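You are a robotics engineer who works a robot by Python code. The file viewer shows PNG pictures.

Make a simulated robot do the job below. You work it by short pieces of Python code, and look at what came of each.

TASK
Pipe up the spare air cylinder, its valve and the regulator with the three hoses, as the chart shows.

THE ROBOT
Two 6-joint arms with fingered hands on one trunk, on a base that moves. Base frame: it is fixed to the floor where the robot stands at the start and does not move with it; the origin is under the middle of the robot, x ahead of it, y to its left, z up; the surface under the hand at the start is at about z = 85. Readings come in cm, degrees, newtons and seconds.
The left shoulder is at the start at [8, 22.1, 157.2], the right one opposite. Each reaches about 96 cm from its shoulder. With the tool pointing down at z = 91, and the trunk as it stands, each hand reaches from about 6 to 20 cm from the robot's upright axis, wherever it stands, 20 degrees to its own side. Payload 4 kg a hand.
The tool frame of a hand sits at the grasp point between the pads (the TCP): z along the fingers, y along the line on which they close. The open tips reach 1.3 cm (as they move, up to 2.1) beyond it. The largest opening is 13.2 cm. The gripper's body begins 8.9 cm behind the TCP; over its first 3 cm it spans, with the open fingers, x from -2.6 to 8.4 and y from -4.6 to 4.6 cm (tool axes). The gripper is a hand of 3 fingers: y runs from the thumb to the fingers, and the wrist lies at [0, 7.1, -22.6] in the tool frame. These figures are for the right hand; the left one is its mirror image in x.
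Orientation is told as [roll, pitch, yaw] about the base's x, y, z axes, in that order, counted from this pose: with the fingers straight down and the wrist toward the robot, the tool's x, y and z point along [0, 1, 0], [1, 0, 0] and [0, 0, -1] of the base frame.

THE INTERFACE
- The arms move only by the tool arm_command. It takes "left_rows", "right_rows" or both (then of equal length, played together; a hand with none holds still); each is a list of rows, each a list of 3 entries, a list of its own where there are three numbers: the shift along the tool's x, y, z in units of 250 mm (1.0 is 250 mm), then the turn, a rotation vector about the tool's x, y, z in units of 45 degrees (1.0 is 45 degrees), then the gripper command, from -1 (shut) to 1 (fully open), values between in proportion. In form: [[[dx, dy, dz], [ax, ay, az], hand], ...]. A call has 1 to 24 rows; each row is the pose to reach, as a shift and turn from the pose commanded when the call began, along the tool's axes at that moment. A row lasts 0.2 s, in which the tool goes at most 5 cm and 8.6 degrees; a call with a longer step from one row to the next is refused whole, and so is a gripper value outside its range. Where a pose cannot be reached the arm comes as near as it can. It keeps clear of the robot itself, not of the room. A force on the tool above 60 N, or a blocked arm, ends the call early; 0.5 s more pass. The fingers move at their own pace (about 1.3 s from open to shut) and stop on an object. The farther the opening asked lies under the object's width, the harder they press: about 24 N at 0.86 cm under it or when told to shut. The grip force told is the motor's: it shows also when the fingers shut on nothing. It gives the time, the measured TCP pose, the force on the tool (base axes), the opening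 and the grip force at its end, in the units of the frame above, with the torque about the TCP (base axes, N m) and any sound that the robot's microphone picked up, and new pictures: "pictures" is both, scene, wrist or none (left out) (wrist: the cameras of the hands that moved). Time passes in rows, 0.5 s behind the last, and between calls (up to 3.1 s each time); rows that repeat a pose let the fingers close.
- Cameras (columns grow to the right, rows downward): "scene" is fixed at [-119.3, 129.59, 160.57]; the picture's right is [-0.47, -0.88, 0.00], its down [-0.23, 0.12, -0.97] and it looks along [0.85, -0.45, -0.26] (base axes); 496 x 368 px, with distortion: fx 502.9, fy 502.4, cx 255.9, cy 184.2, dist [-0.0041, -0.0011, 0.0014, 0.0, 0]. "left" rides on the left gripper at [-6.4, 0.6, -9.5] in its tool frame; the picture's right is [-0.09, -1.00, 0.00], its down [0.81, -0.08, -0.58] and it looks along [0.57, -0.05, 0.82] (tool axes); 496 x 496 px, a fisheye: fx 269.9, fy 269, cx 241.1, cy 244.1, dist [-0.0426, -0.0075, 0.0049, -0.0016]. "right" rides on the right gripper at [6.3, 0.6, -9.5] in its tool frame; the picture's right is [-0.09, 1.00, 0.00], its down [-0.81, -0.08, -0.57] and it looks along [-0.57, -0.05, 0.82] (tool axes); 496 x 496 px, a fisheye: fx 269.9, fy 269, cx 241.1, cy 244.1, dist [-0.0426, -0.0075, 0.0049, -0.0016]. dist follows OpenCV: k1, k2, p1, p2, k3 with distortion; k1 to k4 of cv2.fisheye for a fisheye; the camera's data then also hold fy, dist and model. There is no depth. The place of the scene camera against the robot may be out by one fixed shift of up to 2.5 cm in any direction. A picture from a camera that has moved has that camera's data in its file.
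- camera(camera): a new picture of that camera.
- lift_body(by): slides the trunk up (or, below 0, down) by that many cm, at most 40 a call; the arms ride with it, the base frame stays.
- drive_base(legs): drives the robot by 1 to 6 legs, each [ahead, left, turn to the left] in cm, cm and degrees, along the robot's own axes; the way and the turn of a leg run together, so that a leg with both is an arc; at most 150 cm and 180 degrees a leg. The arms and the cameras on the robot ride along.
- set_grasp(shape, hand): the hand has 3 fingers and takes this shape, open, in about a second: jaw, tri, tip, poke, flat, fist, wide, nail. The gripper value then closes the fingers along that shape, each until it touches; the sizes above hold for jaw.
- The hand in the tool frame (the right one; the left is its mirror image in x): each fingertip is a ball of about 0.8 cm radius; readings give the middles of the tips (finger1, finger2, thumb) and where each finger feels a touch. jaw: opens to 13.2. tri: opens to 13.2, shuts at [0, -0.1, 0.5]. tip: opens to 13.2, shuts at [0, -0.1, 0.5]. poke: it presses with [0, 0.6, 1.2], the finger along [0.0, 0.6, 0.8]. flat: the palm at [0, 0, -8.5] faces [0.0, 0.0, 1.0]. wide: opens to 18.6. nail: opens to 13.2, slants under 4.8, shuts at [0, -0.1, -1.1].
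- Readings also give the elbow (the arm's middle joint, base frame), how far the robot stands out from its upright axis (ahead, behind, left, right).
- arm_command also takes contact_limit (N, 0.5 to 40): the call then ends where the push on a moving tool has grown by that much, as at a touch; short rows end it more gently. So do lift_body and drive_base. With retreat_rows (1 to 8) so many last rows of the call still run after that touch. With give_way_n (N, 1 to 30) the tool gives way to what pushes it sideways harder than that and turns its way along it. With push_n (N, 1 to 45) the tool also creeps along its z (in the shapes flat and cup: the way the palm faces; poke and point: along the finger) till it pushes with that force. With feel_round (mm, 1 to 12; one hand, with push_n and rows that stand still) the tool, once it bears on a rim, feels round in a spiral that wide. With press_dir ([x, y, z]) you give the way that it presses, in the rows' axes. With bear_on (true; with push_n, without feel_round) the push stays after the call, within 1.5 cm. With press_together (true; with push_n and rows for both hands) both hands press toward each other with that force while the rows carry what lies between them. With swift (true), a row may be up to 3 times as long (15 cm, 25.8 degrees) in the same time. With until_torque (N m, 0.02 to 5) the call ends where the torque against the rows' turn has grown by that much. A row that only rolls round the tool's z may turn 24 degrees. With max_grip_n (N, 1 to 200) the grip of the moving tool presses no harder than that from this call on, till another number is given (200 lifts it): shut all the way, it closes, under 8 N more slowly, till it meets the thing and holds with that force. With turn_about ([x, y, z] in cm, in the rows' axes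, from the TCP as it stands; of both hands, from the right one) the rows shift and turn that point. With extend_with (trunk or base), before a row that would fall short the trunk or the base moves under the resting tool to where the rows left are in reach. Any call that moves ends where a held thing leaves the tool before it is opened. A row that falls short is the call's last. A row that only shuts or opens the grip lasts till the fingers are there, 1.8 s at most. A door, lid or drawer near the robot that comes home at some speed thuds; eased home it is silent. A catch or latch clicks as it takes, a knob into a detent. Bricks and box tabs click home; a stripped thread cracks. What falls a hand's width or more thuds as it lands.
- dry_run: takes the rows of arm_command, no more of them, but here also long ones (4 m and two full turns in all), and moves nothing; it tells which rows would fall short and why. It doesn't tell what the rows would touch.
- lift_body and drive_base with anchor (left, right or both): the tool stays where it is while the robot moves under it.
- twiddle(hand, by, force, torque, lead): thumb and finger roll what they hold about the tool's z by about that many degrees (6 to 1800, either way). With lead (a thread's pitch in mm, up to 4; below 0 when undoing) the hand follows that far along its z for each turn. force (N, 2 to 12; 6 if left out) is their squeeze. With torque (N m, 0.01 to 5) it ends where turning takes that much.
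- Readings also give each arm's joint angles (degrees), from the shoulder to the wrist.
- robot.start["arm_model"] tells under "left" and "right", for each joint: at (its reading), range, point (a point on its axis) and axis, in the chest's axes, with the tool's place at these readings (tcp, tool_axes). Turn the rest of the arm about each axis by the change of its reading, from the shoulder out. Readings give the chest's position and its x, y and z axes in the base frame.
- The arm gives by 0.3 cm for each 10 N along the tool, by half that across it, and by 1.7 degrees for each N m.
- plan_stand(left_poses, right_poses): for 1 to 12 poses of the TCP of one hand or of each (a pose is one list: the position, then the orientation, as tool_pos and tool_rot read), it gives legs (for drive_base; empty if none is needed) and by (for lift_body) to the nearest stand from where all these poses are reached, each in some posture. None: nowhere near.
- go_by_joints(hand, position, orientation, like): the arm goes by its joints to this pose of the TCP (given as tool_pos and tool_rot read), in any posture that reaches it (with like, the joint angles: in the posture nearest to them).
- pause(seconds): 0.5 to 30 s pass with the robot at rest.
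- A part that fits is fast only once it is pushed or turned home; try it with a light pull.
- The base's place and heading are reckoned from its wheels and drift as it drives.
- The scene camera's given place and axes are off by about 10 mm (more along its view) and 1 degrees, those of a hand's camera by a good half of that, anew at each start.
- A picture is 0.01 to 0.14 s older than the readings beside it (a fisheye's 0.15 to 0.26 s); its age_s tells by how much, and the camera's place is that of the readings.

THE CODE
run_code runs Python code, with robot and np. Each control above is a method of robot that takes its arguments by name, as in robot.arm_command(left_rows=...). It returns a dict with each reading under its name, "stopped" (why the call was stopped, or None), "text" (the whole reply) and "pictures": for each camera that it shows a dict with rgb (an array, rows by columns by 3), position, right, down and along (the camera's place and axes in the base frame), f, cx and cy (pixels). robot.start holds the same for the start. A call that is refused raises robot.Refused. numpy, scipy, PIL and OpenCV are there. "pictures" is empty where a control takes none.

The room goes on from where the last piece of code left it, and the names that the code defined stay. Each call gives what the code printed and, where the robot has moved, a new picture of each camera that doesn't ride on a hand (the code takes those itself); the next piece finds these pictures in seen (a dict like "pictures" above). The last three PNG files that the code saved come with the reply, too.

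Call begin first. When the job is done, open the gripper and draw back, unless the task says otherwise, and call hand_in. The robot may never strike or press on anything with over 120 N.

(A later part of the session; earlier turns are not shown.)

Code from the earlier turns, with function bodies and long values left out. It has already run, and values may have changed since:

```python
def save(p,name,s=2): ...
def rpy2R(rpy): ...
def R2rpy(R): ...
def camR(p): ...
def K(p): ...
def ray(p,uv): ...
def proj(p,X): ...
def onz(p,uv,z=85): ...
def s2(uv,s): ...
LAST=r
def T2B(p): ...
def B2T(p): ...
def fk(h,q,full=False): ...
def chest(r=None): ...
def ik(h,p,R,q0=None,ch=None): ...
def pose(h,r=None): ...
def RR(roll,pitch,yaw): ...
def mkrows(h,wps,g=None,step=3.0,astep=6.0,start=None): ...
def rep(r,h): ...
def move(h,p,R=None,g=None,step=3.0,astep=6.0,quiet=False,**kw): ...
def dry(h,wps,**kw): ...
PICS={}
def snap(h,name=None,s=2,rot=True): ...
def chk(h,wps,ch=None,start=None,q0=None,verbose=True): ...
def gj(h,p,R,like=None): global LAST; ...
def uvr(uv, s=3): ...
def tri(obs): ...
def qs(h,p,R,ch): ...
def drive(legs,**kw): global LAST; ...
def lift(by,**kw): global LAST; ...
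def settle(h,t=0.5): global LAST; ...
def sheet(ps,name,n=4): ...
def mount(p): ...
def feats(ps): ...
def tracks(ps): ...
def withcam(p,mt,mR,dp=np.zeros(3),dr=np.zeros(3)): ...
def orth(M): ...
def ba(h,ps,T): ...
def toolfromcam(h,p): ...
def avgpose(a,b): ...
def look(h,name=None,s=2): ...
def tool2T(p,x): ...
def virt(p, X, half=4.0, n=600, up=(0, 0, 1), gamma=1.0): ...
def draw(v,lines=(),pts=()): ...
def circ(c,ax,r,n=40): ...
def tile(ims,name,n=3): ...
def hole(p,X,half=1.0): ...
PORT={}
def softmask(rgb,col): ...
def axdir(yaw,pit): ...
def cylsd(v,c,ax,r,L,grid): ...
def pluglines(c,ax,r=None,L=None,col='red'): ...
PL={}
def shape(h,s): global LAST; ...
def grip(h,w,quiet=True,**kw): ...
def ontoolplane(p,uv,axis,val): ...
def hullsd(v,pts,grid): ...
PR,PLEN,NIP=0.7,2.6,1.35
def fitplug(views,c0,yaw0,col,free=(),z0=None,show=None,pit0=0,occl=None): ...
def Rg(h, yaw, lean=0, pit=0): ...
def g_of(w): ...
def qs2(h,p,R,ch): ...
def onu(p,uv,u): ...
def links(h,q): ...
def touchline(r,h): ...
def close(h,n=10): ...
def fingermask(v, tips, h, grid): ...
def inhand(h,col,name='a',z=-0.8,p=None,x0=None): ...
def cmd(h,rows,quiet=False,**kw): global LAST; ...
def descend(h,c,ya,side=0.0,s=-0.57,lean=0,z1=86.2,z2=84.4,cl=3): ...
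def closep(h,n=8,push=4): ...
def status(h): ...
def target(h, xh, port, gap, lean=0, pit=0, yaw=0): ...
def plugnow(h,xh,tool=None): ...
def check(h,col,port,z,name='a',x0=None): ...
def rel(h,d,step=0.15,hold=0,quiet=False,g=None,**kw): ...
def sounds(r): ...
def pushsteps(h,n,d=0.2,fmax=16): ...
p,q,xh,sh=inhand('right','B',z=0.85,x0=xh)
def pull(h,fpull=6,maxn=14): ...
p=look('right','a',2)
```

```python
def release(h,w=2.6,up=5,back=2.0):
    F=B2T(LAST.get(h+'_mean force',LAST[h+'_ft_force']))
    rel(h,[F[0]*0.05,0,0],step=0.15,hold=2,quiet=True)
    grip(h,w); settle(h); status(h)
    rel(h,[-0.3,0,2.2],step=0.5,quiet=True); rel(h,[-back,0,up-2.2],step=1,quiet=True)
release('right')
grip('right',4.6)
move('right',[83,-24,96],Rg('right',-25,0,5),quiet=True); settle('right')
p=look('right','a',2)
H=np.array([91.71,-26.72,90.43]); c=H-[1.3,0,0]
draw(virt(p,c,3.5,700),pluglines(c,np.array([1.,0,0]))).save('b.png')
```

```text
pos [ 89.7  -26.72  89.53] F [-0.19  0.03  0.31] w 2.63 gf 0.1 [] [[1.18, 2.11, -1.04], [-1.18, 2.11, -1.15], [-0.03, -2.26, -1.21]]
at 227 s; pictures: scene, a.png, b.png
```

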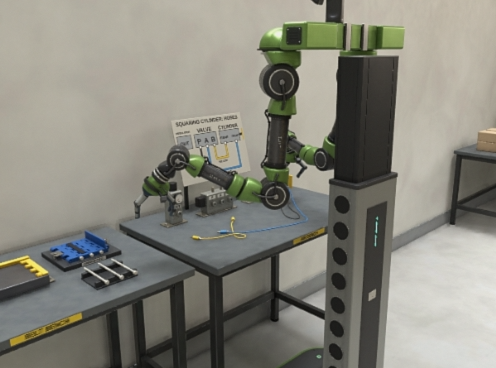

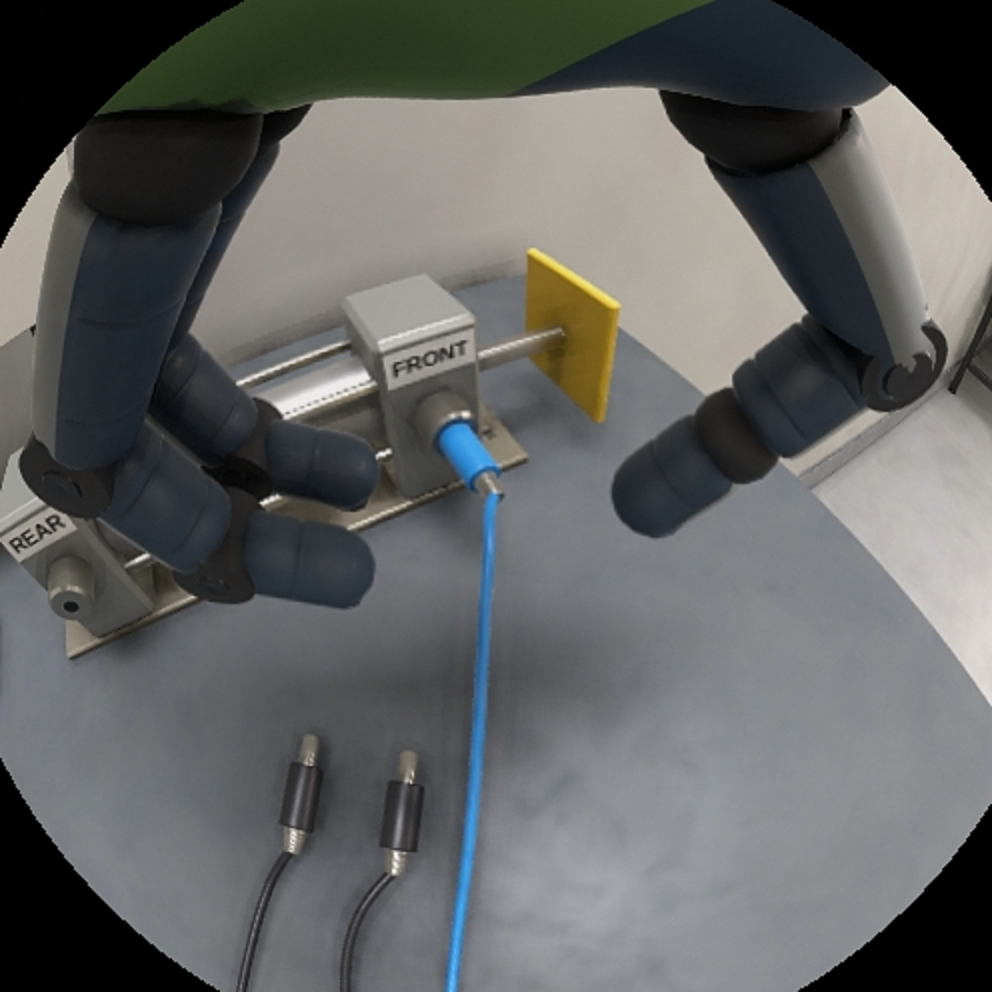

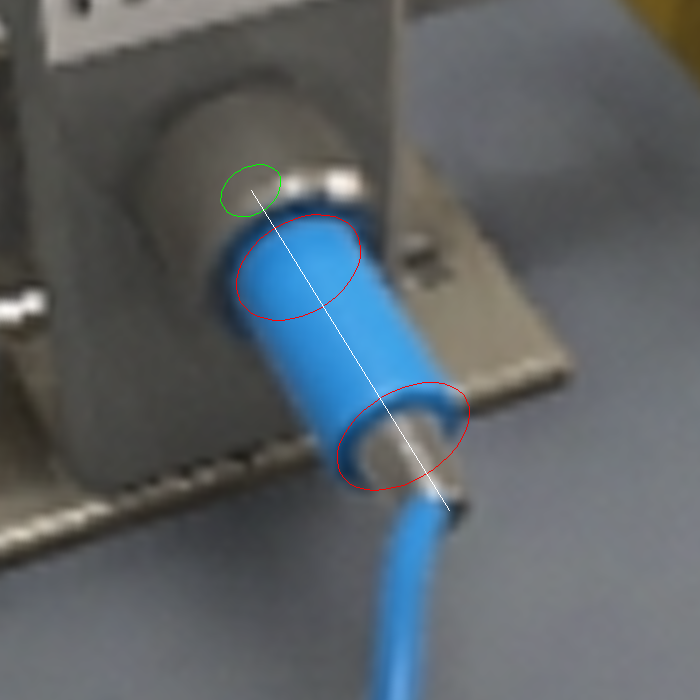

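```python
w=[([76,-12,102],Rg('right',5,0,10)),([68,-4,106],Rg('right',30,0,15))]
q_,e=chk('right',w)
if e<0.1:
    grip('right',13.2)
    for p_,R_ in w: move('right',p_,R_,quiet=True)
    settle('right'); look('right','o',2)
c=PL['B2'][:3]; ya=PL['B2'][3]; tp=c-0.55*axdir(ya,0)
w=[([72,16,98],Rg('right',50,0,8)),([tp[0],tp[1],91],Rg('right',ya))]
q_,e=chk('right',w)
if e<0.1:
    grip('right',4.6)
    for p_,R_ in w: move('right',p_,R_,quiet=True)
    settle('right'); p=look('right','a',2)
```

```text
-> [ 76. -12. 102.] q [  -5.   -1.    0.  120.  -42. -104. -102.] err 0.00 worst 0.00 maxjump 9
 -> [ 68.  -4. 106.] q [ -19.  -15.    0.  140.  -37.  -99. -111.] err 0.00 worst 0.00 maxjump 9
 -> [72. 16. 98.] q [ -43.    2.    0.  109.  -39.  -96. -104.] err 0.00 worst 0.00 maxjump 7
 -> [71.27 30.72 91.  ] q [-56.  22.   0.  71. -40. -95. -89.] err 0.00 worst 0.00 maxjump 12
at 240 s; pictures: scene, o.png, a.png
```

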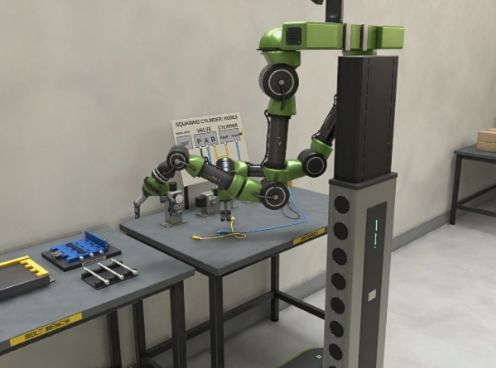

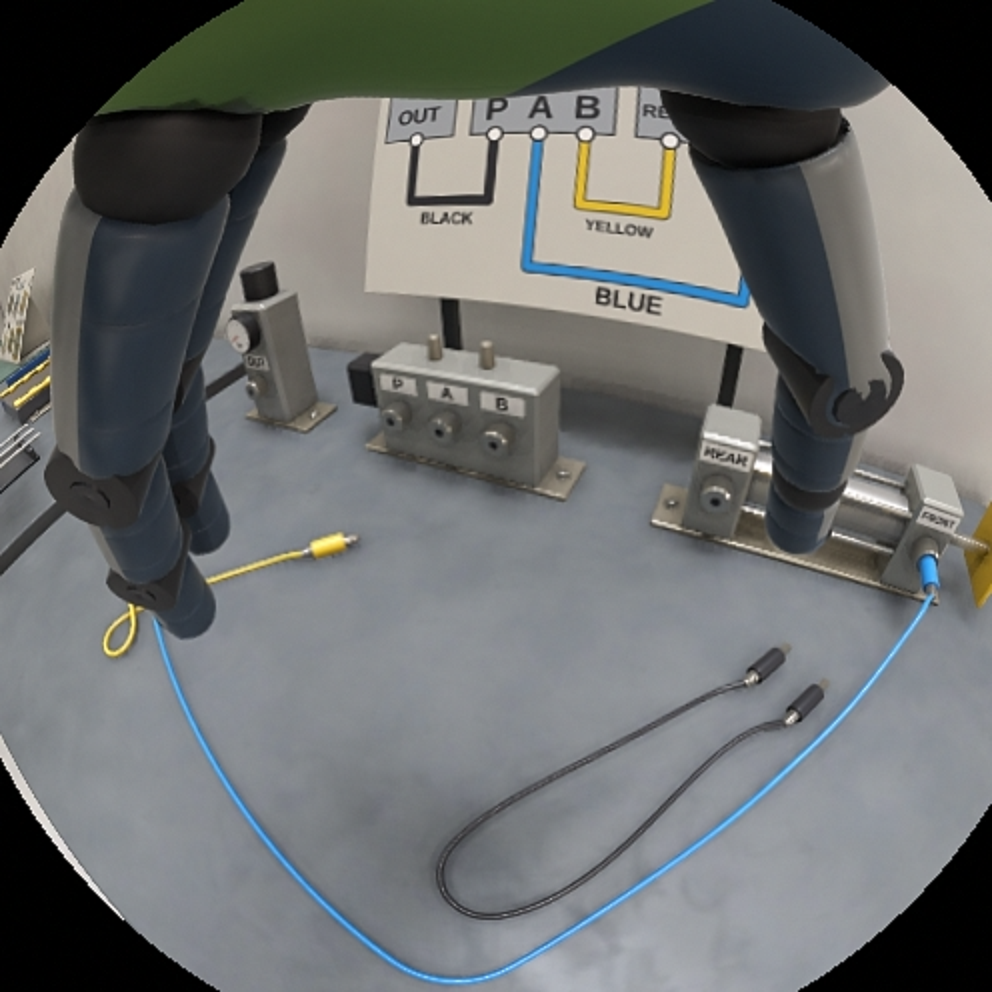

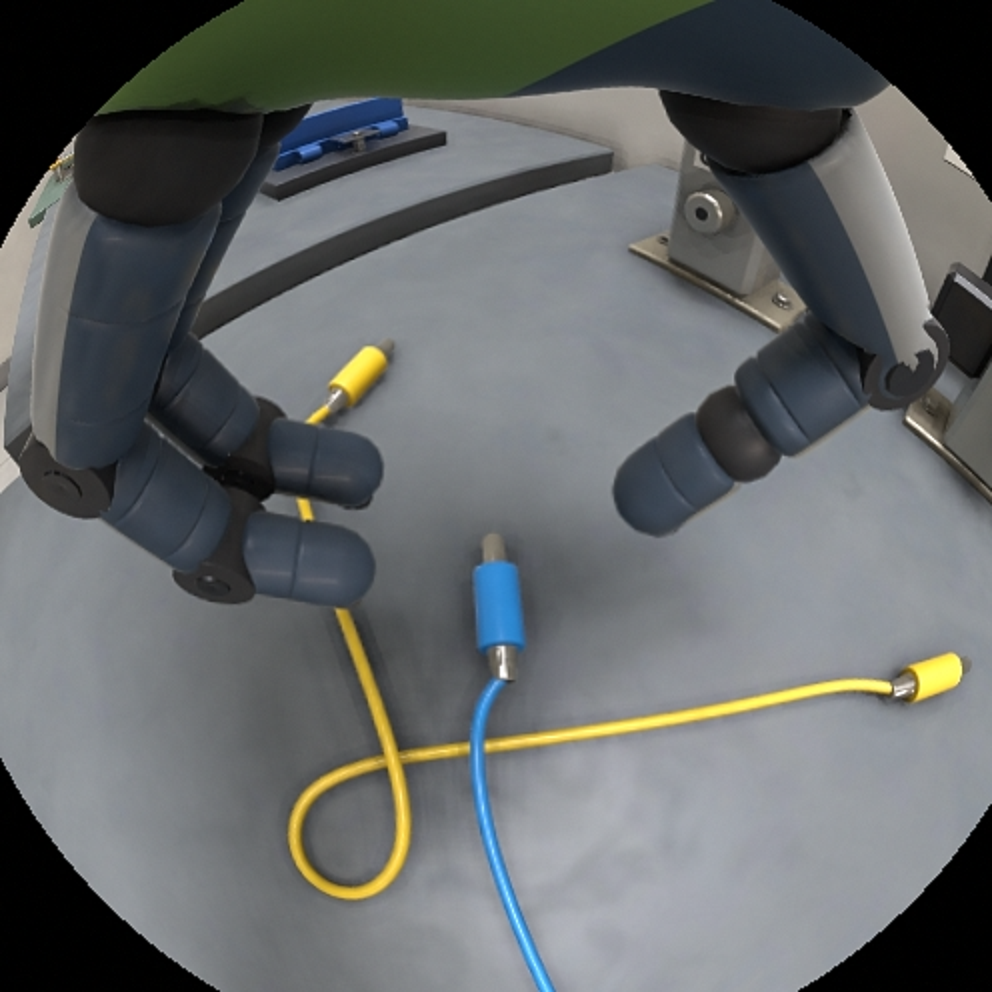

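```python
def nailpick(h,col,x,s=-0.6,n=12,side=0.0):
    grip(h,2.6)
    descend(h,x,x[3],s=s,side=side,cl=3.5)
    p=look(h,'a0',2); sh=[]
    x2=fitplug([p],x[:3],x[3],col,z0=85.7,show=sh); loc=(Rg(h,0)@p['tool'][1].T)@(x2[:3]-p['tool'][0]); print('plug',x2[:4],'in hand',loc)
    if not(abs(loc[0]+s)<0.22 and abs(loc[1])<0.4 and loc[2]>0.72 and abs(x2[3]-x[3])<6): tile(sh,'b.png'); print('NOT CLOSING'); return None
    closep(h,8)
    z=85.7-pose(h)[0][2]
    rel(h,[0,0,0.9],step=0.3,quiet=True)
    grip(h,None,max_grip_n=n); settle(h,2); status(h)
    p,q,xh,sh2=inhand(h,col,z=0.85); print('z',z,loc[2],'xh',xh); tile(sh2,'b.png')
    return xh
x=fitplug([p],c,ya,'B',z0=85.7); print(x)
xh=nailpick('right','B',x)
```

```text
[71.57 31.31 85.7  52.63  0.    0.7   2.6 ]
STOP right stopped in row 12 (right hand): the force on the tool changed by as much as was asked; the commanded pose now lies on the row's line, as far along as the tool g
down at [71.25 30.9  85.02] aim [71.21 30.83 85.7 ] ['right_touch: [-, -, [-0.21, -2.12, -0.1]]'] [0.29, -0.38, 0.36] [[1.17, 2.09, -1.07], [-1.13, 2.04, -1.02], [-0.03, -2.21, -1.24]]
plug [71.55 31.25 85.7  52.42] in hand [ 0.48 -0.01  0.83]
pos [71.27 30.81 84.83] w 0.8 gf 8.3 ['right_touch: [[1.04, 0.6, -1.05], [-1.08, 0.71, -1.03], [-0.09, -0.59, -1.03]]'] [[1.16, 1.23, -1.04], [-1.13, 1.3, -0.98], [0.06, -1.31, -1.28]]
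pos [71.32 30.89 85.48] F [-0.28 -0.12 -0.2 ] w 0.76 gf 12.7 ['right_touch: [[0.95, 0.65, -1.02], [-1.07, 0.72, -1.04], [-0.08, -0.5, -1.1]]'] [[1.16, 1.23, -1.04], [-1.13, 1.3, -0.98], [0.02, -1.13, -1.3]]
z 0.8700000000000188 0.8331310908967506 xh [ 0.52  0.14  0.85 -3.41  0.  ]
at 253 s; pictures: scene, a0.png, a.png, b.png
```

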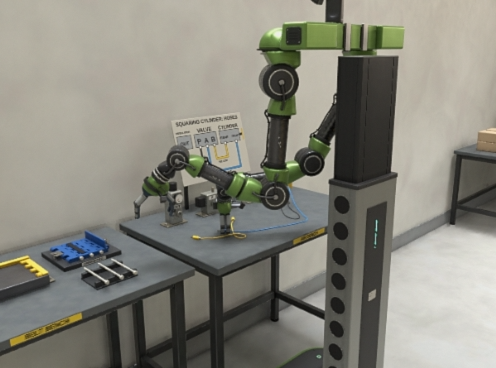

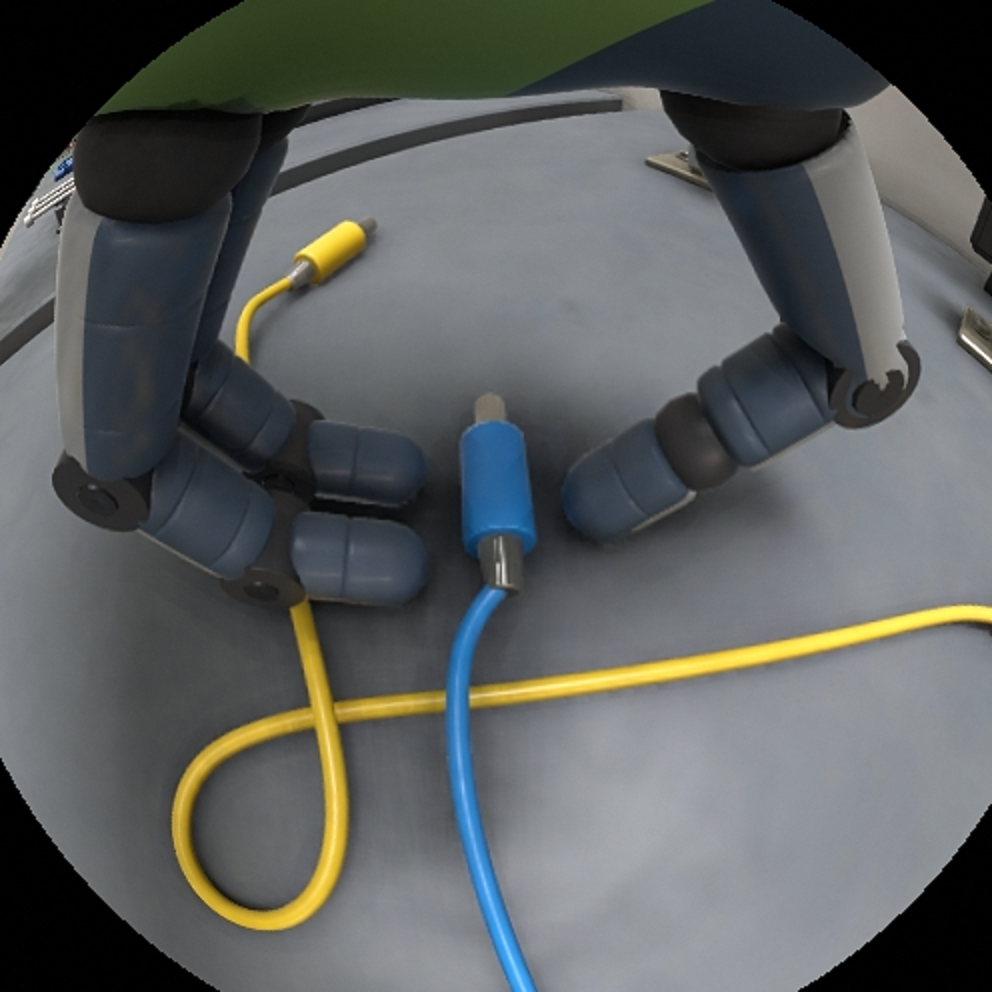

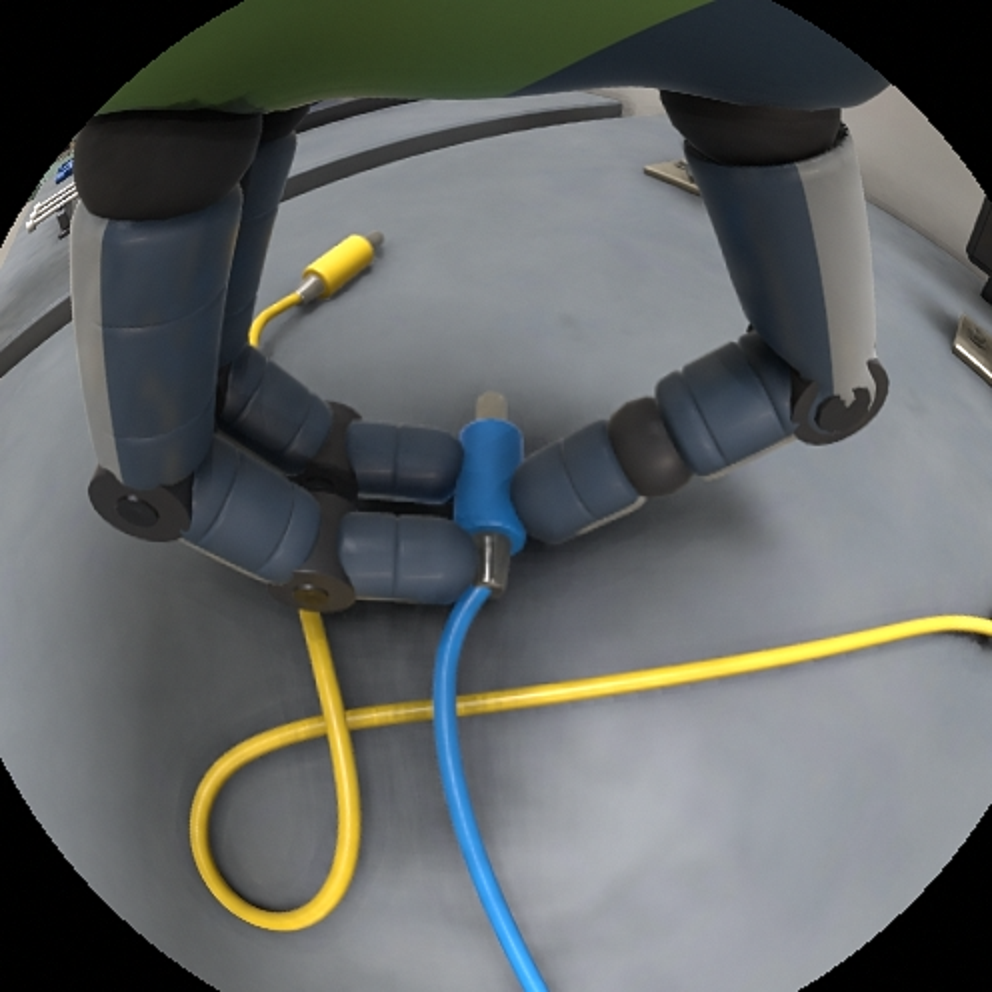

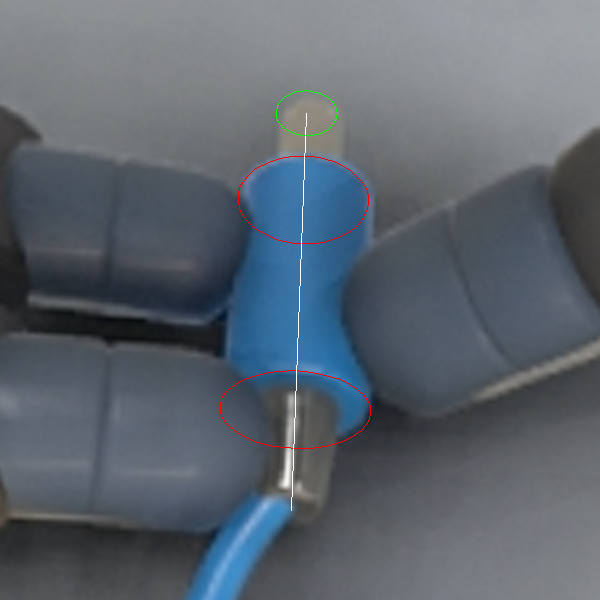

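```python
def approach(h,col,xh,port,via,lean=0,pit=0,z=0.85):
    p0,R0g=pose(h)
    w=[(p0+[0,0,3],R0g)]+via+[target(h,xh,port,4.0,lean,pit),target(h,xh,port,1.5,lean,pit),target(h,xh,port,-1.8,lean,pit)]
    q_,e=chk(h,w)
    if e>0.1: print('unreachable'); return None,None
    for i,(p_,R_) in enumerate(w[:-1]):
        r=move(h,p_,R_,step=0.8 if i in(0,len(w)-2) else 2,astep=4,quiet=True)
        if r['stopped']: return None,None
    settle(h); status(h)
    return check(h,col,port,z,x0=xh)
xh[3]=-3
xh,H=approach('right','B',xh,PORT['A']+[0,0,-.06],[([74,22,96],Rg('right',35,0,3)),([80,13.5,95],Rg('right',5,8,0))],lean=8)
```

```text
-> [71.32 30.89 88.48] q [-56.  23.   0.  66. -40. -91. -87.] err 0.00 worst 0.00 maxjump 5
 -> [74. 22. 96.] q [ -47.   16.    0.   89.  -42. -107.  -88.] err 0.00 worst 0.00 maxjump 9
 -> [80.  13.5 95. ] q [ -31.   19.    0.   83.  -32. -114.  -75.] err 0.00 worst 0.00 maxjump 9
 -> [84.39 13.63 89.61] q [ -28.   26.    0.   64.  -30. -103.  -68.] err 0.00 worst 0.00 maxjump 10
 -> [86.89 13.63 89.61] q [ -27.   30.    0.   57.  -30. -100.  -68.] err 0.00 worst 0.00 maxjump 10
 -> [90.19 13.63 89.61] q [-26.  37.   0.  45. -30. -95. -67.] err 0.00 worst 0.00 maxjump 12
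pos [86.88 13.48 89.57] F [-0.13 -0.05  0.02] w 0.75 gf 12.1 ['right_touch: [[1.0, 0.57, -0.99], [-1.1, 0.75, -1.04], [0.0, -0.53, -1.11]]'] [[1.16, 1.23, -1.04], [-1.13, 1.3, -0.98], [0.02, -1.13, -1.3]]
inhand [ 0.52  0.16  0.85 -4.37  0.  ] tip [90.05 13.54 90.36] axis [-1.31 -0.02] hole [91.55 13.74 90.47] hole-tip [1.5  0.2  0.11]
at 262 s; pictures: scene, a.png, b.png
```

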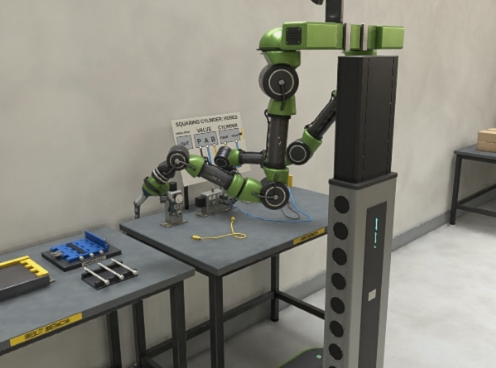

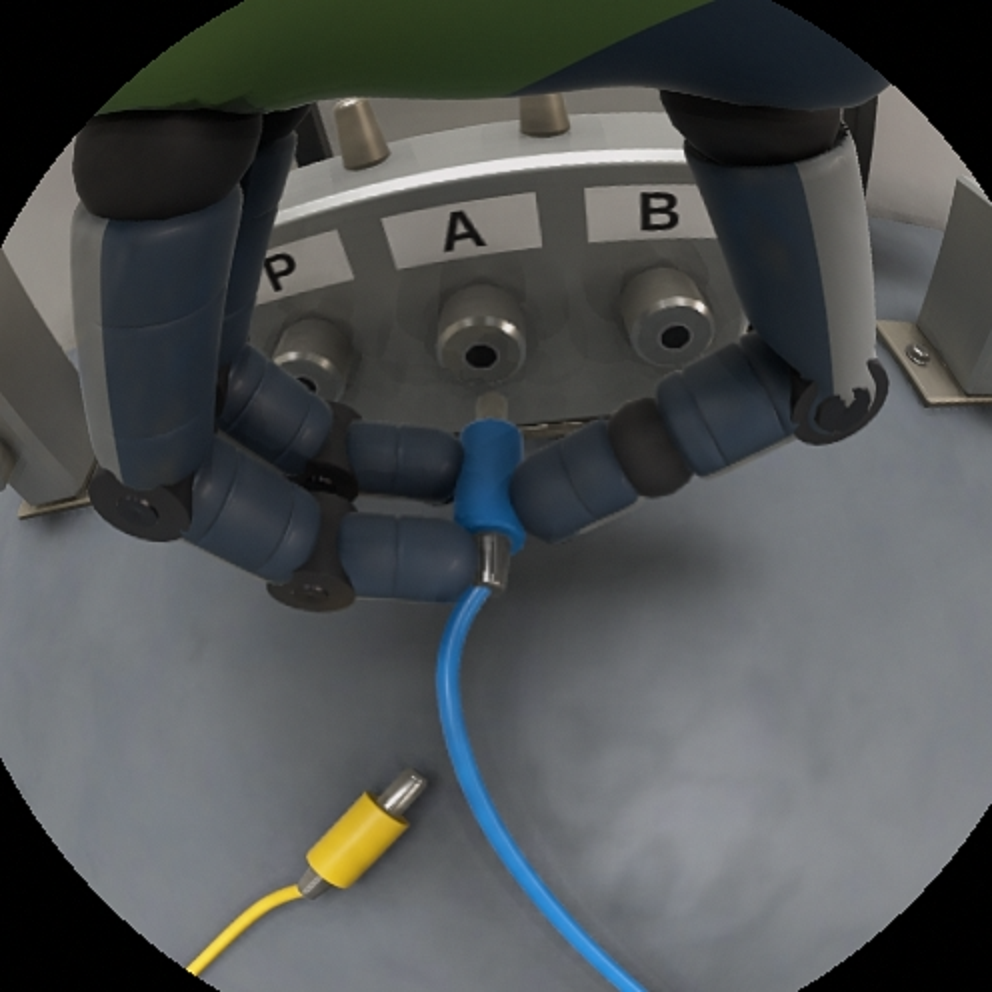

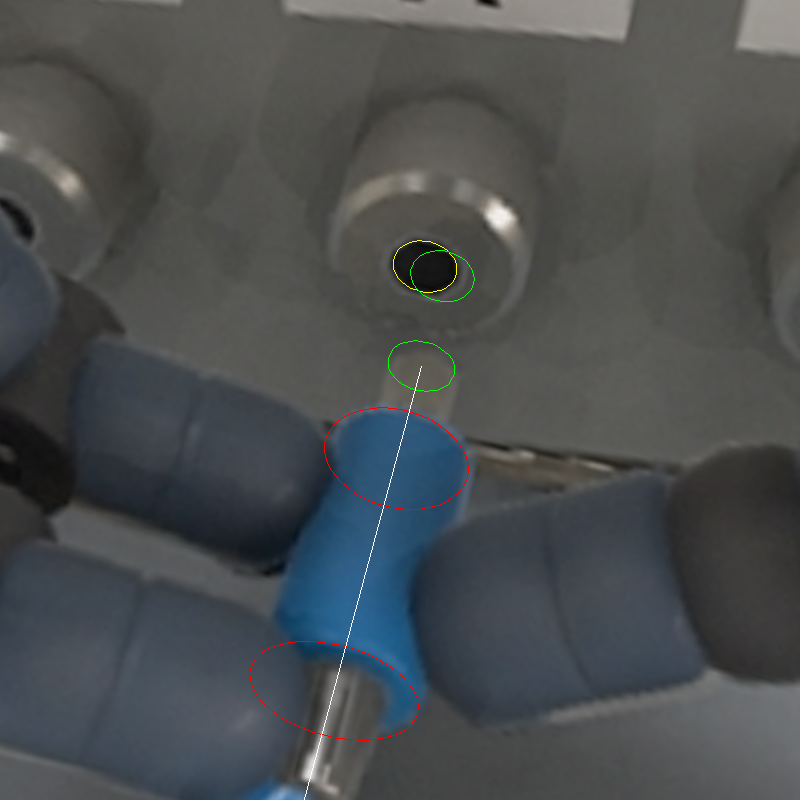

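```python
rel('right',[0.7,0.2,0.1],step=0.3,hold=2,quiet=True); settle('right')
xh,H=check('right','B',H,0.85,x0=xh)
```

```text
inhand [ 0.53  0.16  0.85 -4.31  0.  ] tip [90.78 13.73 90.54] axis [-1.27 -0.04] hole [91.55 13.79 90.54] hole-tip [ 0.78  0.06 -0.  ]
at 263 s; pictures: scene, a.png, b.png
```

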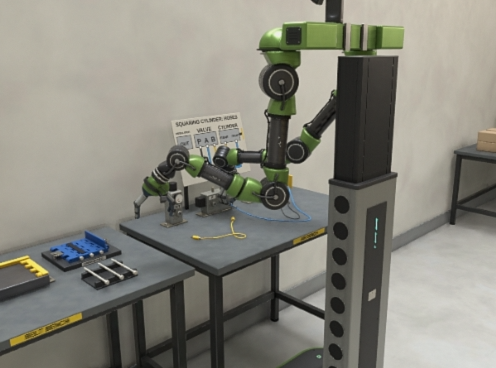

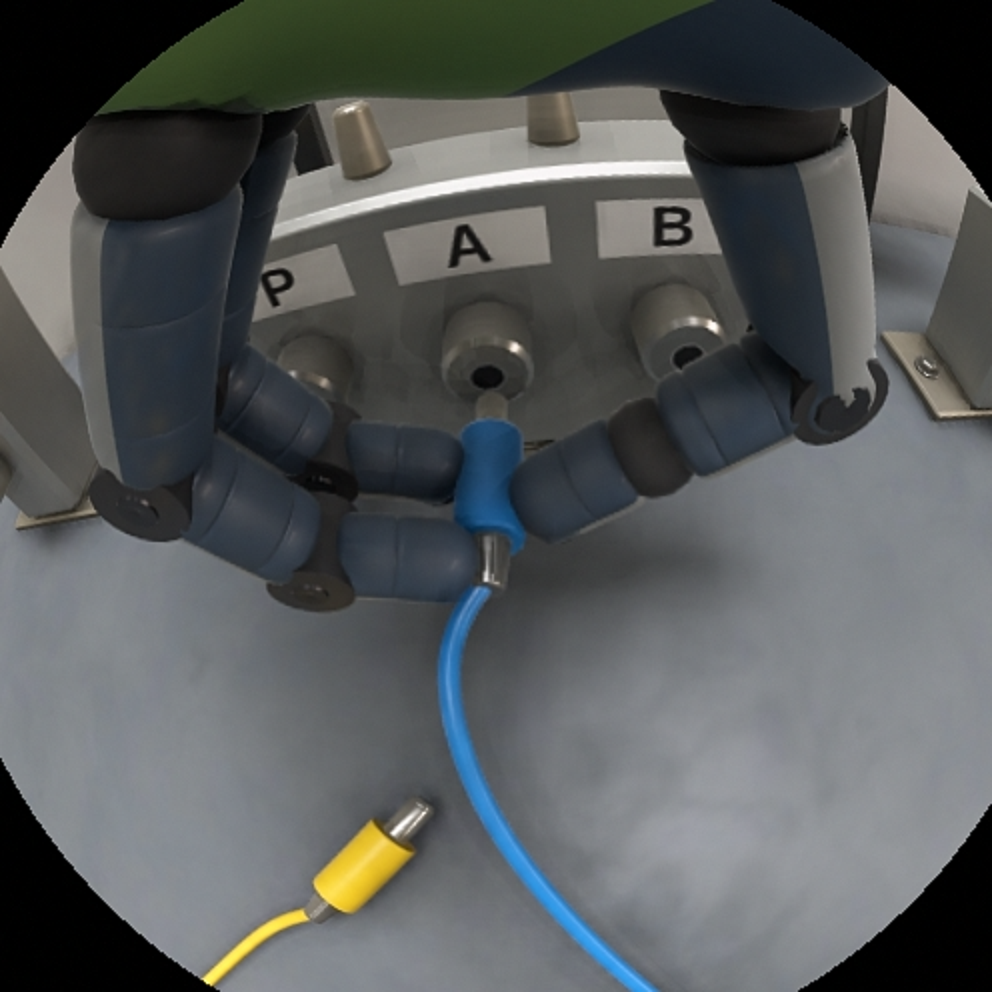

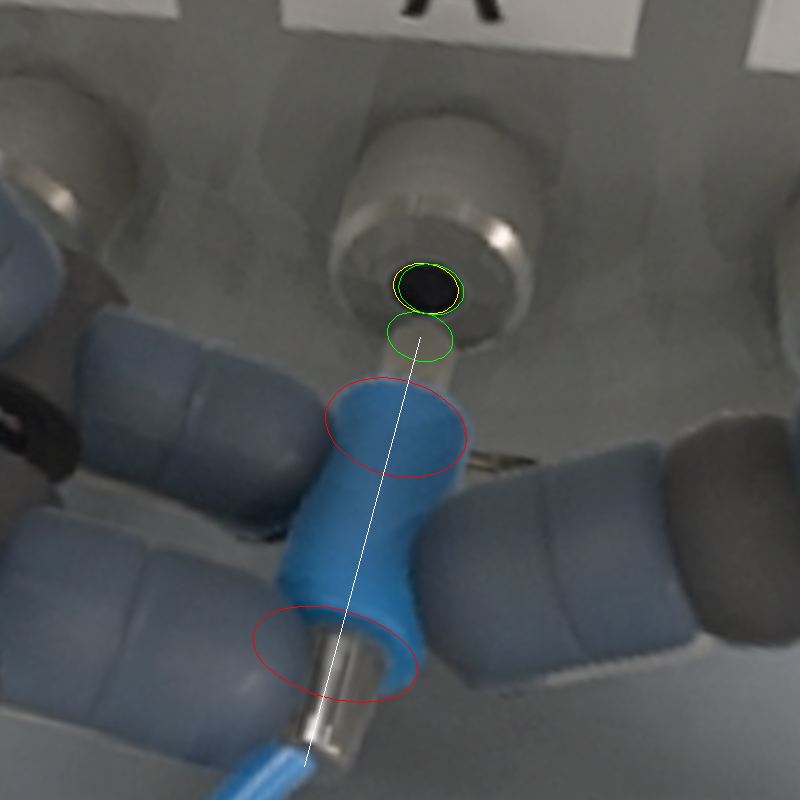

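```python
def enter(h,xh,H,dv=0,dz=0):
    c,ax=plugnow(h,xh); tip=c+ax*(PLEN/2+NIP); gap=H[0]-tip[0]
    rel(h,[gap-0.2,dv,dz],step=0.2,quiet=True,contact_limit=4)
    rel(h,[1.2,0,0],step=0.1,contact_limit=4,quiet=True); settle(h); status(h)
    c,ax=plugnow(h,xh); tip=c+ax*(PLEN/2+NIP); print('depth',tip-H); return tip[0]-H[0]
def pushhome(h,xh,H,n=12,d=0.25,fmax=22,gn=17):
    hard=False
    for i in range(n):
        r=rel(h,[d,0,0],step=0.13,hold=3,quiet=True); F=B2T(r.get(h+'_mean force',r[h+'_ft_force']))
        c,ax=plugnow(h,xh); tip=c+ax*(PLEN/2+NIP)
        print(i,'depth',tip-H,'F',F,'gf',r[h+'_grip_force'],sounds(r),touchline(r,h))
        if not hard and -F[0]>4: grip(h,None,max_grip_n=gn); hard=True
        if -F[0]>fmax or r['stopped']: break
d=enter('right',xh,H,0.05,0)
if d>0.35: pushhome('right',xh,H)
p=look('right','a',2); draw(virt(p,H-[1.3,0,0],3.5,700),pluglines(H-[1.3,0,0],np.array([1.,0,0]))).save('b.png')
```

```text
STOP right stopped in row 11 (right hand): the force on the tool changed by as much as was asked; the commanded pose now lies on the row's line, as far along as the tool g
pos [88.98 13.79 89.61] F [-0.98 -0.35 -0.46] w 0.75 gf 12.0 ['right_touch: [[1.01, 0.62, -0.95], [-1.08, 0.7, -1.07], [-0.11, -0.51, -1.13]]'] [[1.16, 1.23, -1.04], [-1.22, 1.34, -1.1], [0.02, -1.13, -1.3]]
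depth [ 0.59  0.01 -0.06]
0 depth [ 0.72  0.1  -0.14] F [-3.8  -0.05  0.15] gf 12.1 [] ['right_touch: [[1.02, 0.57, -0.93], [-1.09, 0.7, -1.03], [-0.1, -0.48, -1.11]]']
1 depth [ 0.82  0.07 -0.14] F [-5.8  -0.31 -0.09] gf 12.8 [] ['right_touch: [[1.04, 0.71, -0.94], [-1.1, 0.67, -0.92], [-0.09, -0.51, -1.06]]']
2 depth [ 0.95  0.   -0.1 ] F [-8.56  0.16  0.31] gf 16.7 [] ['right_touch: [[0.86, 0.75, -0.92], [-1.06, 0.75, -0.97], [-0.2, -0.56, -1.08]]']
3 depth [ 1.12  0.05 -0.12] F [-11.83   0.31   0.46] gf 17.0 [] ['right_touch: [[0.89, 0.72, -0.83], [-1.09, 0.65, -1.02], [-0.09, -0.48, -1.09]]']
4 depth [ 1.42 -0.   -0.14] F [-13.42  -0.68   1.3 ] gf 17.0 [] ['right_touch: [[0.94, 0.73, -0.98], [-1.08, 0.66, -1.01], [-0.08, -0.55, -1.11]]']
5 depth [ 1.61  0.05 -0.18] F [-14.9   -1.62   1.52] gf 16.6 [] ['right_touch: [[0.77, 0.72, -0.81], [-1.15, 0.72, -0.97], [-0.07, -0.52, -1.05]]']
6 depth [ 1.62  0.05 -0.19] F [-18.09  -1.75   1.07] gf 16.7 [] ['right_touch: [[0.74, 0.75, -0.71], [-1.15, 0.77, -1.06], [-0.16, -0.55, -1.03]]']
7 depth [ 1.7   0.05 -0.13] F [-22.92  -1.55   4.25] gf 16.8 [] ['right_touch: [[0.84, 0.73, -1.06], [-1.09, 0.71, -0.93], [-0.1, -0.44, -1.2]]']
at 277 s; pictures: scene, a.png, b.png
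```

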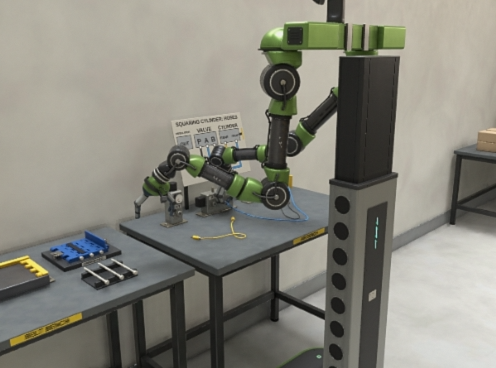

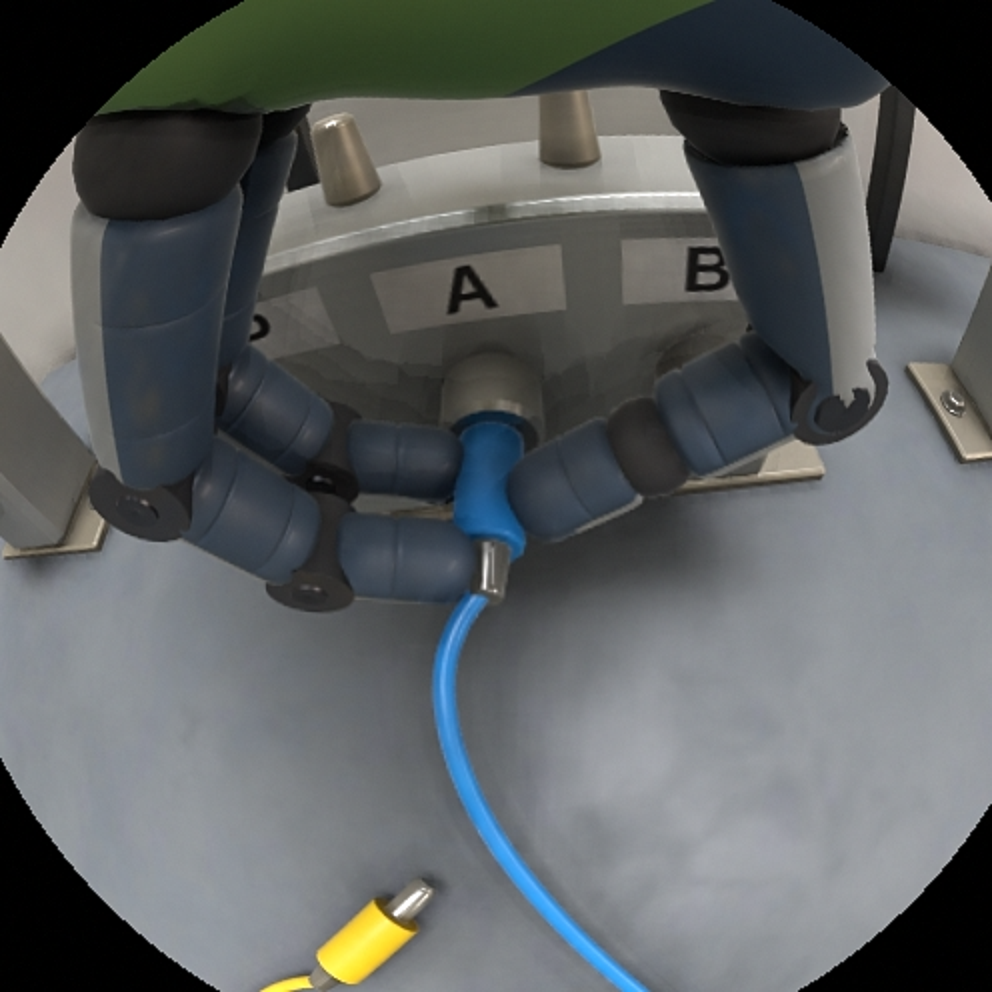

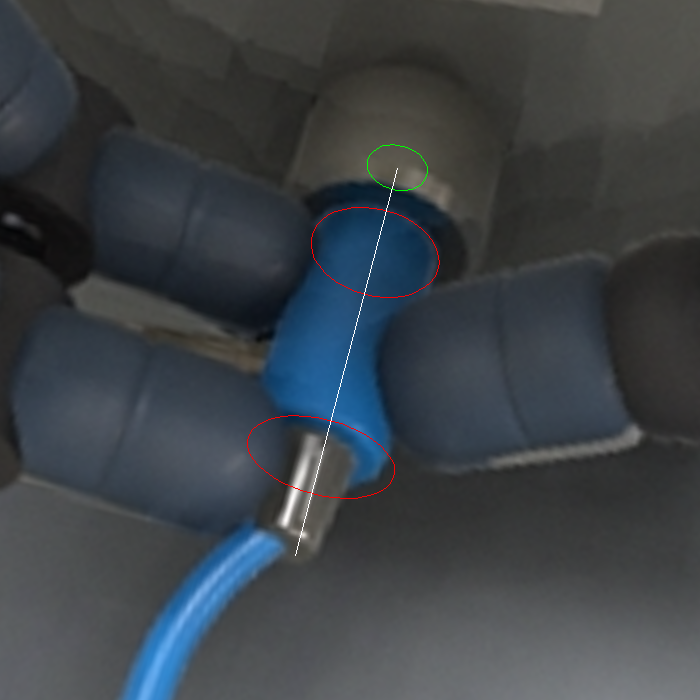

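```python
u0=pose('right')[0][0]
pull('right',fpull=6.5)
print('moved',u0-pose('right')[0][0])
if u0-pose('right')[0][0]<0.45:
    release('right'); grip('right',4.6)
    move('right',[82,8,96],Rg('right',25,5,5),quiet=True); settle('right')
    p=look('right','a',2); HA=H.copy()
    draw(virt(p,H-[1.3,0,0],3.5,700),pluglines(H-[1.3,0,0],np.array([1.,0,0]))).save('b.png')
```

```text
0 [90.05 13.82 89.6 ] F [-13.4   -1.6    0.65] []
1 [89.83 13.85 89.49] F [ 0.67 -1.32 -0.27] []
2 [89.8  13.86 89.52] F [ 5.05 -1.74 -1.3 ] []
3 [89.67 13.78 89.77] F [ 5.2  -1.27  0.78] []
4 [89.65 13.8  89.76] F [ 7.37 -1.56  1.41] []
moved 0.4360581589078407
pos [89.52 13.92 89.68] F [-0.07  0.06  0.32] w 2.53 gf 0.0 [] [[1.2, 2.1, -1.05], [-1.2, 2.07, -1.05], [0.01, -2.27, -1.21]]
at 291 s; pictures: scene, a.png, b.png
```

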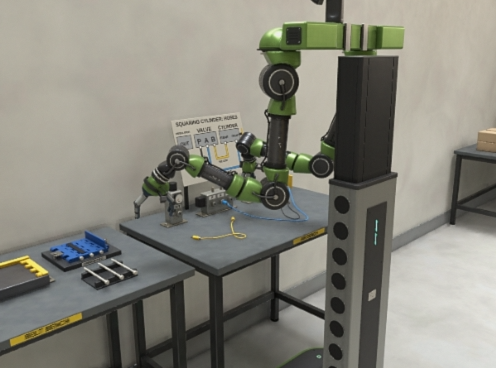

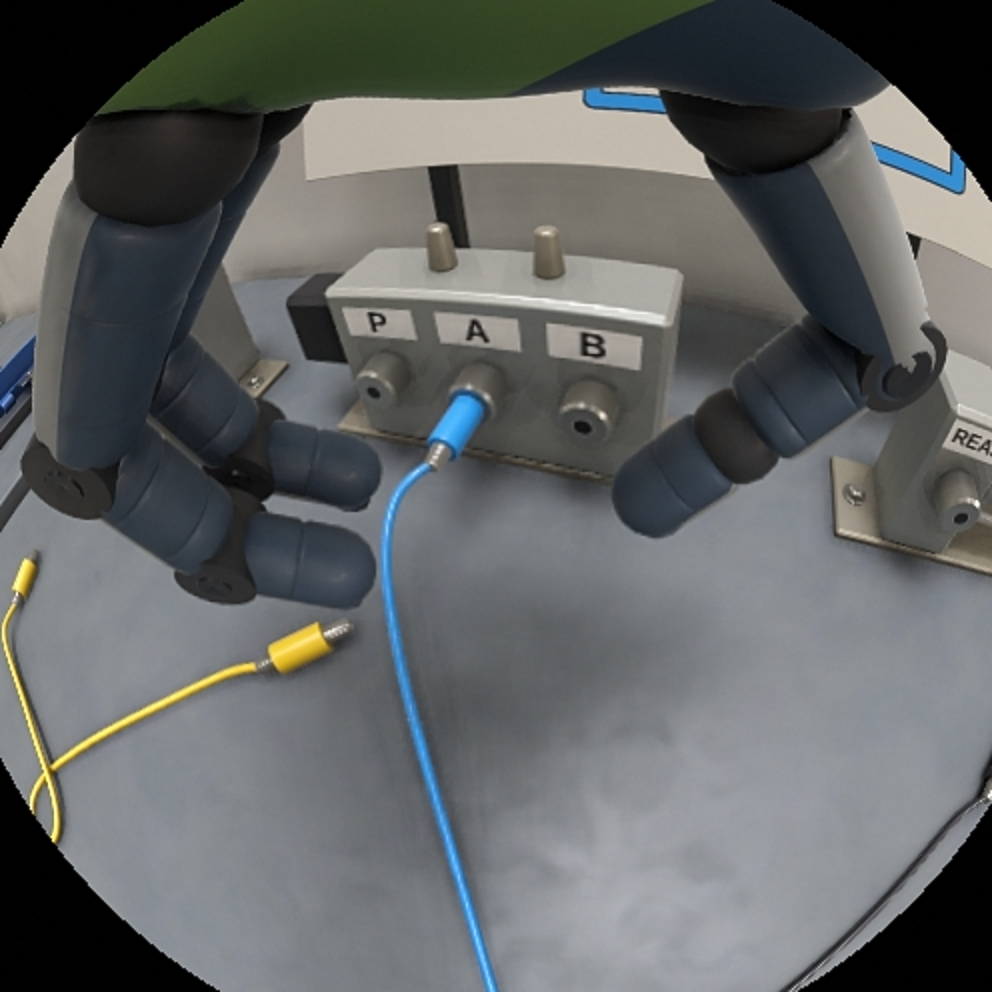

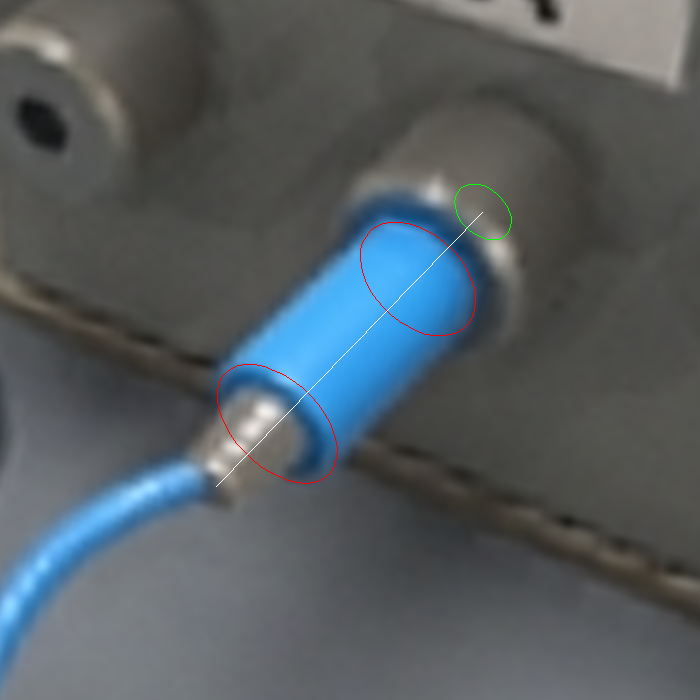

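```python
p=PICS['a0']
for n,uv,x_ in [('th tip',(608,492),0),('th dip',(697,442),0),('th pip',(830,375),0),('f tip',(385,560),1.2),('f dip',(275,550),1.2),('f pip',(130,470),1.2)]:
    print(n,ontoolplane(p,uvr(uv,2),0,x_))
c,Rc=chest()
for d in [(0,0,0),(0,0,5),(0,-8,0),(1,-14,-1),(2,-20,-2)]:
    ch=(c+d,np.eye(3)); print('stand',ch[0])
    print(' Y1 R',qs2('right',[80.2,18,84.8],Rg('right',-40),ch),'L',qs2('left',[80.2,18,84.8],Rg('left',-40),ch),' Y2 L',qs2('left',[74,42,84.8],Rg('left',20),ch),'R',qs2('right',[74,42,84.8],Rg('right',20),ch))
    for n in ['OUT','P','B','REAR']:
        print(' ',n,[qs2('left',[90,PORT[n][1],89.6],Rg('left',-5,l),ch) for l in(-15,0,10)],[qs2('right',[90,PORT[n][1],89.6],Rg('right',3,l),ch) for l in(0,12)])
    print('  K1 L',qs2('left',[82,-15,84.8],Rg('left',-34),ch),'R',qs2('right',[82,-15,84.8],Rg('right',-34),ch))
```

```text
th tip [ 0.   -2.16 -1.21]
th dip [ 0.   -3.66 -2.6 ]
th pip [ 0.   -5.93 -4.36]
f tip [ 1.2   2.12 -1.25]
f dip [ 1.2   4.07 -1.8 ]
f pip [ 1.2   5.81 -4.36]
stand [ 28.91  14.13 148.45]
 Y1 R ( -33  33 -110  -17) L ( -31  75  -82  -95)  Y2 L (  -1  87 -103  -74) R (       x          )
  OUT ['(   1  67  -89  -96)', '(  -5  66  -90  -90)', '(  -9  62  -91  -85)'] ['(       x          )', '(       x          )']
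  P ['( -19  57  -94  -76)', '( -25  48  -97  -70)', '( -28  35  -98  -64)'] ['(       x          )', '( -29  38  -92  -63)']
  B ['( -28  40  -91  -65)', '(       x          )', '(       x          )'] ['( -24  48  -98  -69)', '( -20  56  -96  -74)']
  REAR ['(       x          )', '(       x          )', '(       x          )'] ['(  -7  65  -92  -87)', '(  -2  67  -91  -92)']
  K1 L (       x          ) R (   1  66 -106  -61)
stand [ 28.91  14.13 153.45]
 Y1 R (       x          ) L ( -31  64  -75  -89)  Y2 L (  -1  76  -96  -68) R (       x          )
  OUT ['(   1  56  -80  -92)', '(  -5  54  -83  -84)', '(  -9  49  -85  -77)'] ['(       x          )', '(       x          )']
  P ['( -19  44  -84  -72)', '( -25  28  -86  -62)', '(       x          )'] ['(       x          )', '(       x          )']
  B ['(       x          )', '(       x          )', '(       x          )'] ['( -24  27  -87  -61)', '( -20  42  -86  -69)']
  REAR ['(       x          )', '(       x          )', '(       x          )'] ['(  -7  53  -85  -81)', '(  -2  56  -82  -87)']
  K1 L (       x          ) R (   1  53  -98  -55)
stand [ 28.91   6.13 148.45]
 Y1 R (       x          ) L ( -22  83  -78 -104)  Y2 L (  10  86  -96  -82) R (       x          )
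  OUT ['(  10  64  -84 -104)', '(   3  66  -85  -97)', '(  -1  64  -85  -91)'] ['(       x          )', '(       x          )']
  P ['( -11  64  -93  -85)', '( -17  59  -96  -79)', '( -21  51  -98  -74)'] ['(       x          )', '(       x          )']
  B ['( -21  55  -94  -74)', '( -27  44  -97  -68)', '( -30  27  -96  -60)'] ['( -31  21  -92  -56)', '( -27  43  -94  -65)']
  REAR ['(       x          )', '(       x          )', '(       x          )'] ['( -15  60  -96  -79)', '( -10  64  -94  -84)']
  K1 L (       x          ) R (  -8  64 -111  -52)
stand [ 29.91   0.13 147.45]
 Y1 R (       x          ) L ( -14  90  -75 -112)  Y2 L (  19  86  -92  -90) R (       x          )
  OUT ['(  16  65  -83 -110)', '(  10  69  -82 -103)', '(   6  68  -82  -97)'] ['(       x          )', '(       x          )']
  P ['(  -5  71  -94  -92)', '( -11  68  -96  -86)', '( -15  63  -97  -82)'] ['(       x          )', '(       x          )']
  B ['( -15  66  -96  -82)', '( -21  60 -100  -77)', '( -25  52 -101  -72)'] ['(       x          )', '( -32  33  -93  -59)']
  REAR ['( -31  38  -92  -62)', '(       x          )', '(       x          )'] ['( -21  59 -101  -75)', '( -17  65  -98  -79)']
  K1 L ( -47  29  -83  -68) R (       x          )
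stand [ 30.91  -5.87 146.45]
 Y1 R (       x          ) L (  -5  95  -72 -120)  Y2 L (  27  85  -87  -97) R (       x          )
  OUT ['(  22  64  -81 -116)', '(  17  69  -79 -109)', '(  13  70  -78 -103)'] ['(       x          )', '(       x          )']
  P ['(   2  76  -93  -99)', '(  -5  75  -94  -94)', '(  -9  72  -95  -89)'] ['(       x          )', '(       x          )']
  B ['(  -9  74  -97  -89)', '( -16  70 -100  -84)', '( -20  65 -101  -81)'] ['(       x          )', '(       x          )']
  REAR ['( -27  58  -99  -70)', '( -32  45 -102  -65)', '( -35  27 -101  -58)'] ['( -27  55 -104  -70)', '( -23  64 -101  -73)']
  K1 L ( -43  57  -91  -79) R (       x          )
at 291 s; pictures: none, as the robot has not moved
```

```python
w=[([76,0,101],Rg('right',25,0,10)),([70,-28,104],Rg('right',20,0,20))]
q_,e=chk('right',w)
if e<0.1:
    grip('right',13.2)
    for p_,R_ in w: move('right',p_,R_,quiet=True)
    drive([[0,-12,0]])
    save(LAST['pictures']['scene'],'s.png',2)
```

```text
-> [ 76.   0. 101.] q [ -22.   -1.    0.  118.  -40. -101. -104.] err 0.00 worst 0.00 maxjump 8
 -> [ 70. -28. 104.] q [  33.  -10.    0.  131.  -10.  -78. -138.] err 0.00 worst 0.00 maxjump 10
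base [28.47  1.92] -0.3000000000000007 chest [ 28.94   2.08 148.46]
left t 298.2 pos [ 67.98  54.07 103.05] rpy [  22.2   -0.1 -109.9] F [-0.02  0.95  0.8 ] w 10.09 gf 0.0 q [51.9, -3.4, 0.0, 122.2, 4.5, -74.2, -153.1] stopped None
right t 298.2 pos [ 70.33 -39.85 103.94] rpy [-19.7  -0.1 110.4] F [ 0.51 -0.05  1.1 ] w 13.19 gf 0.0 q [33.6, -9.8, 0.0, 130.6, -9.9, -78.0, -138.4] stopped None
at 298 s; pictures: scene, s.png
```

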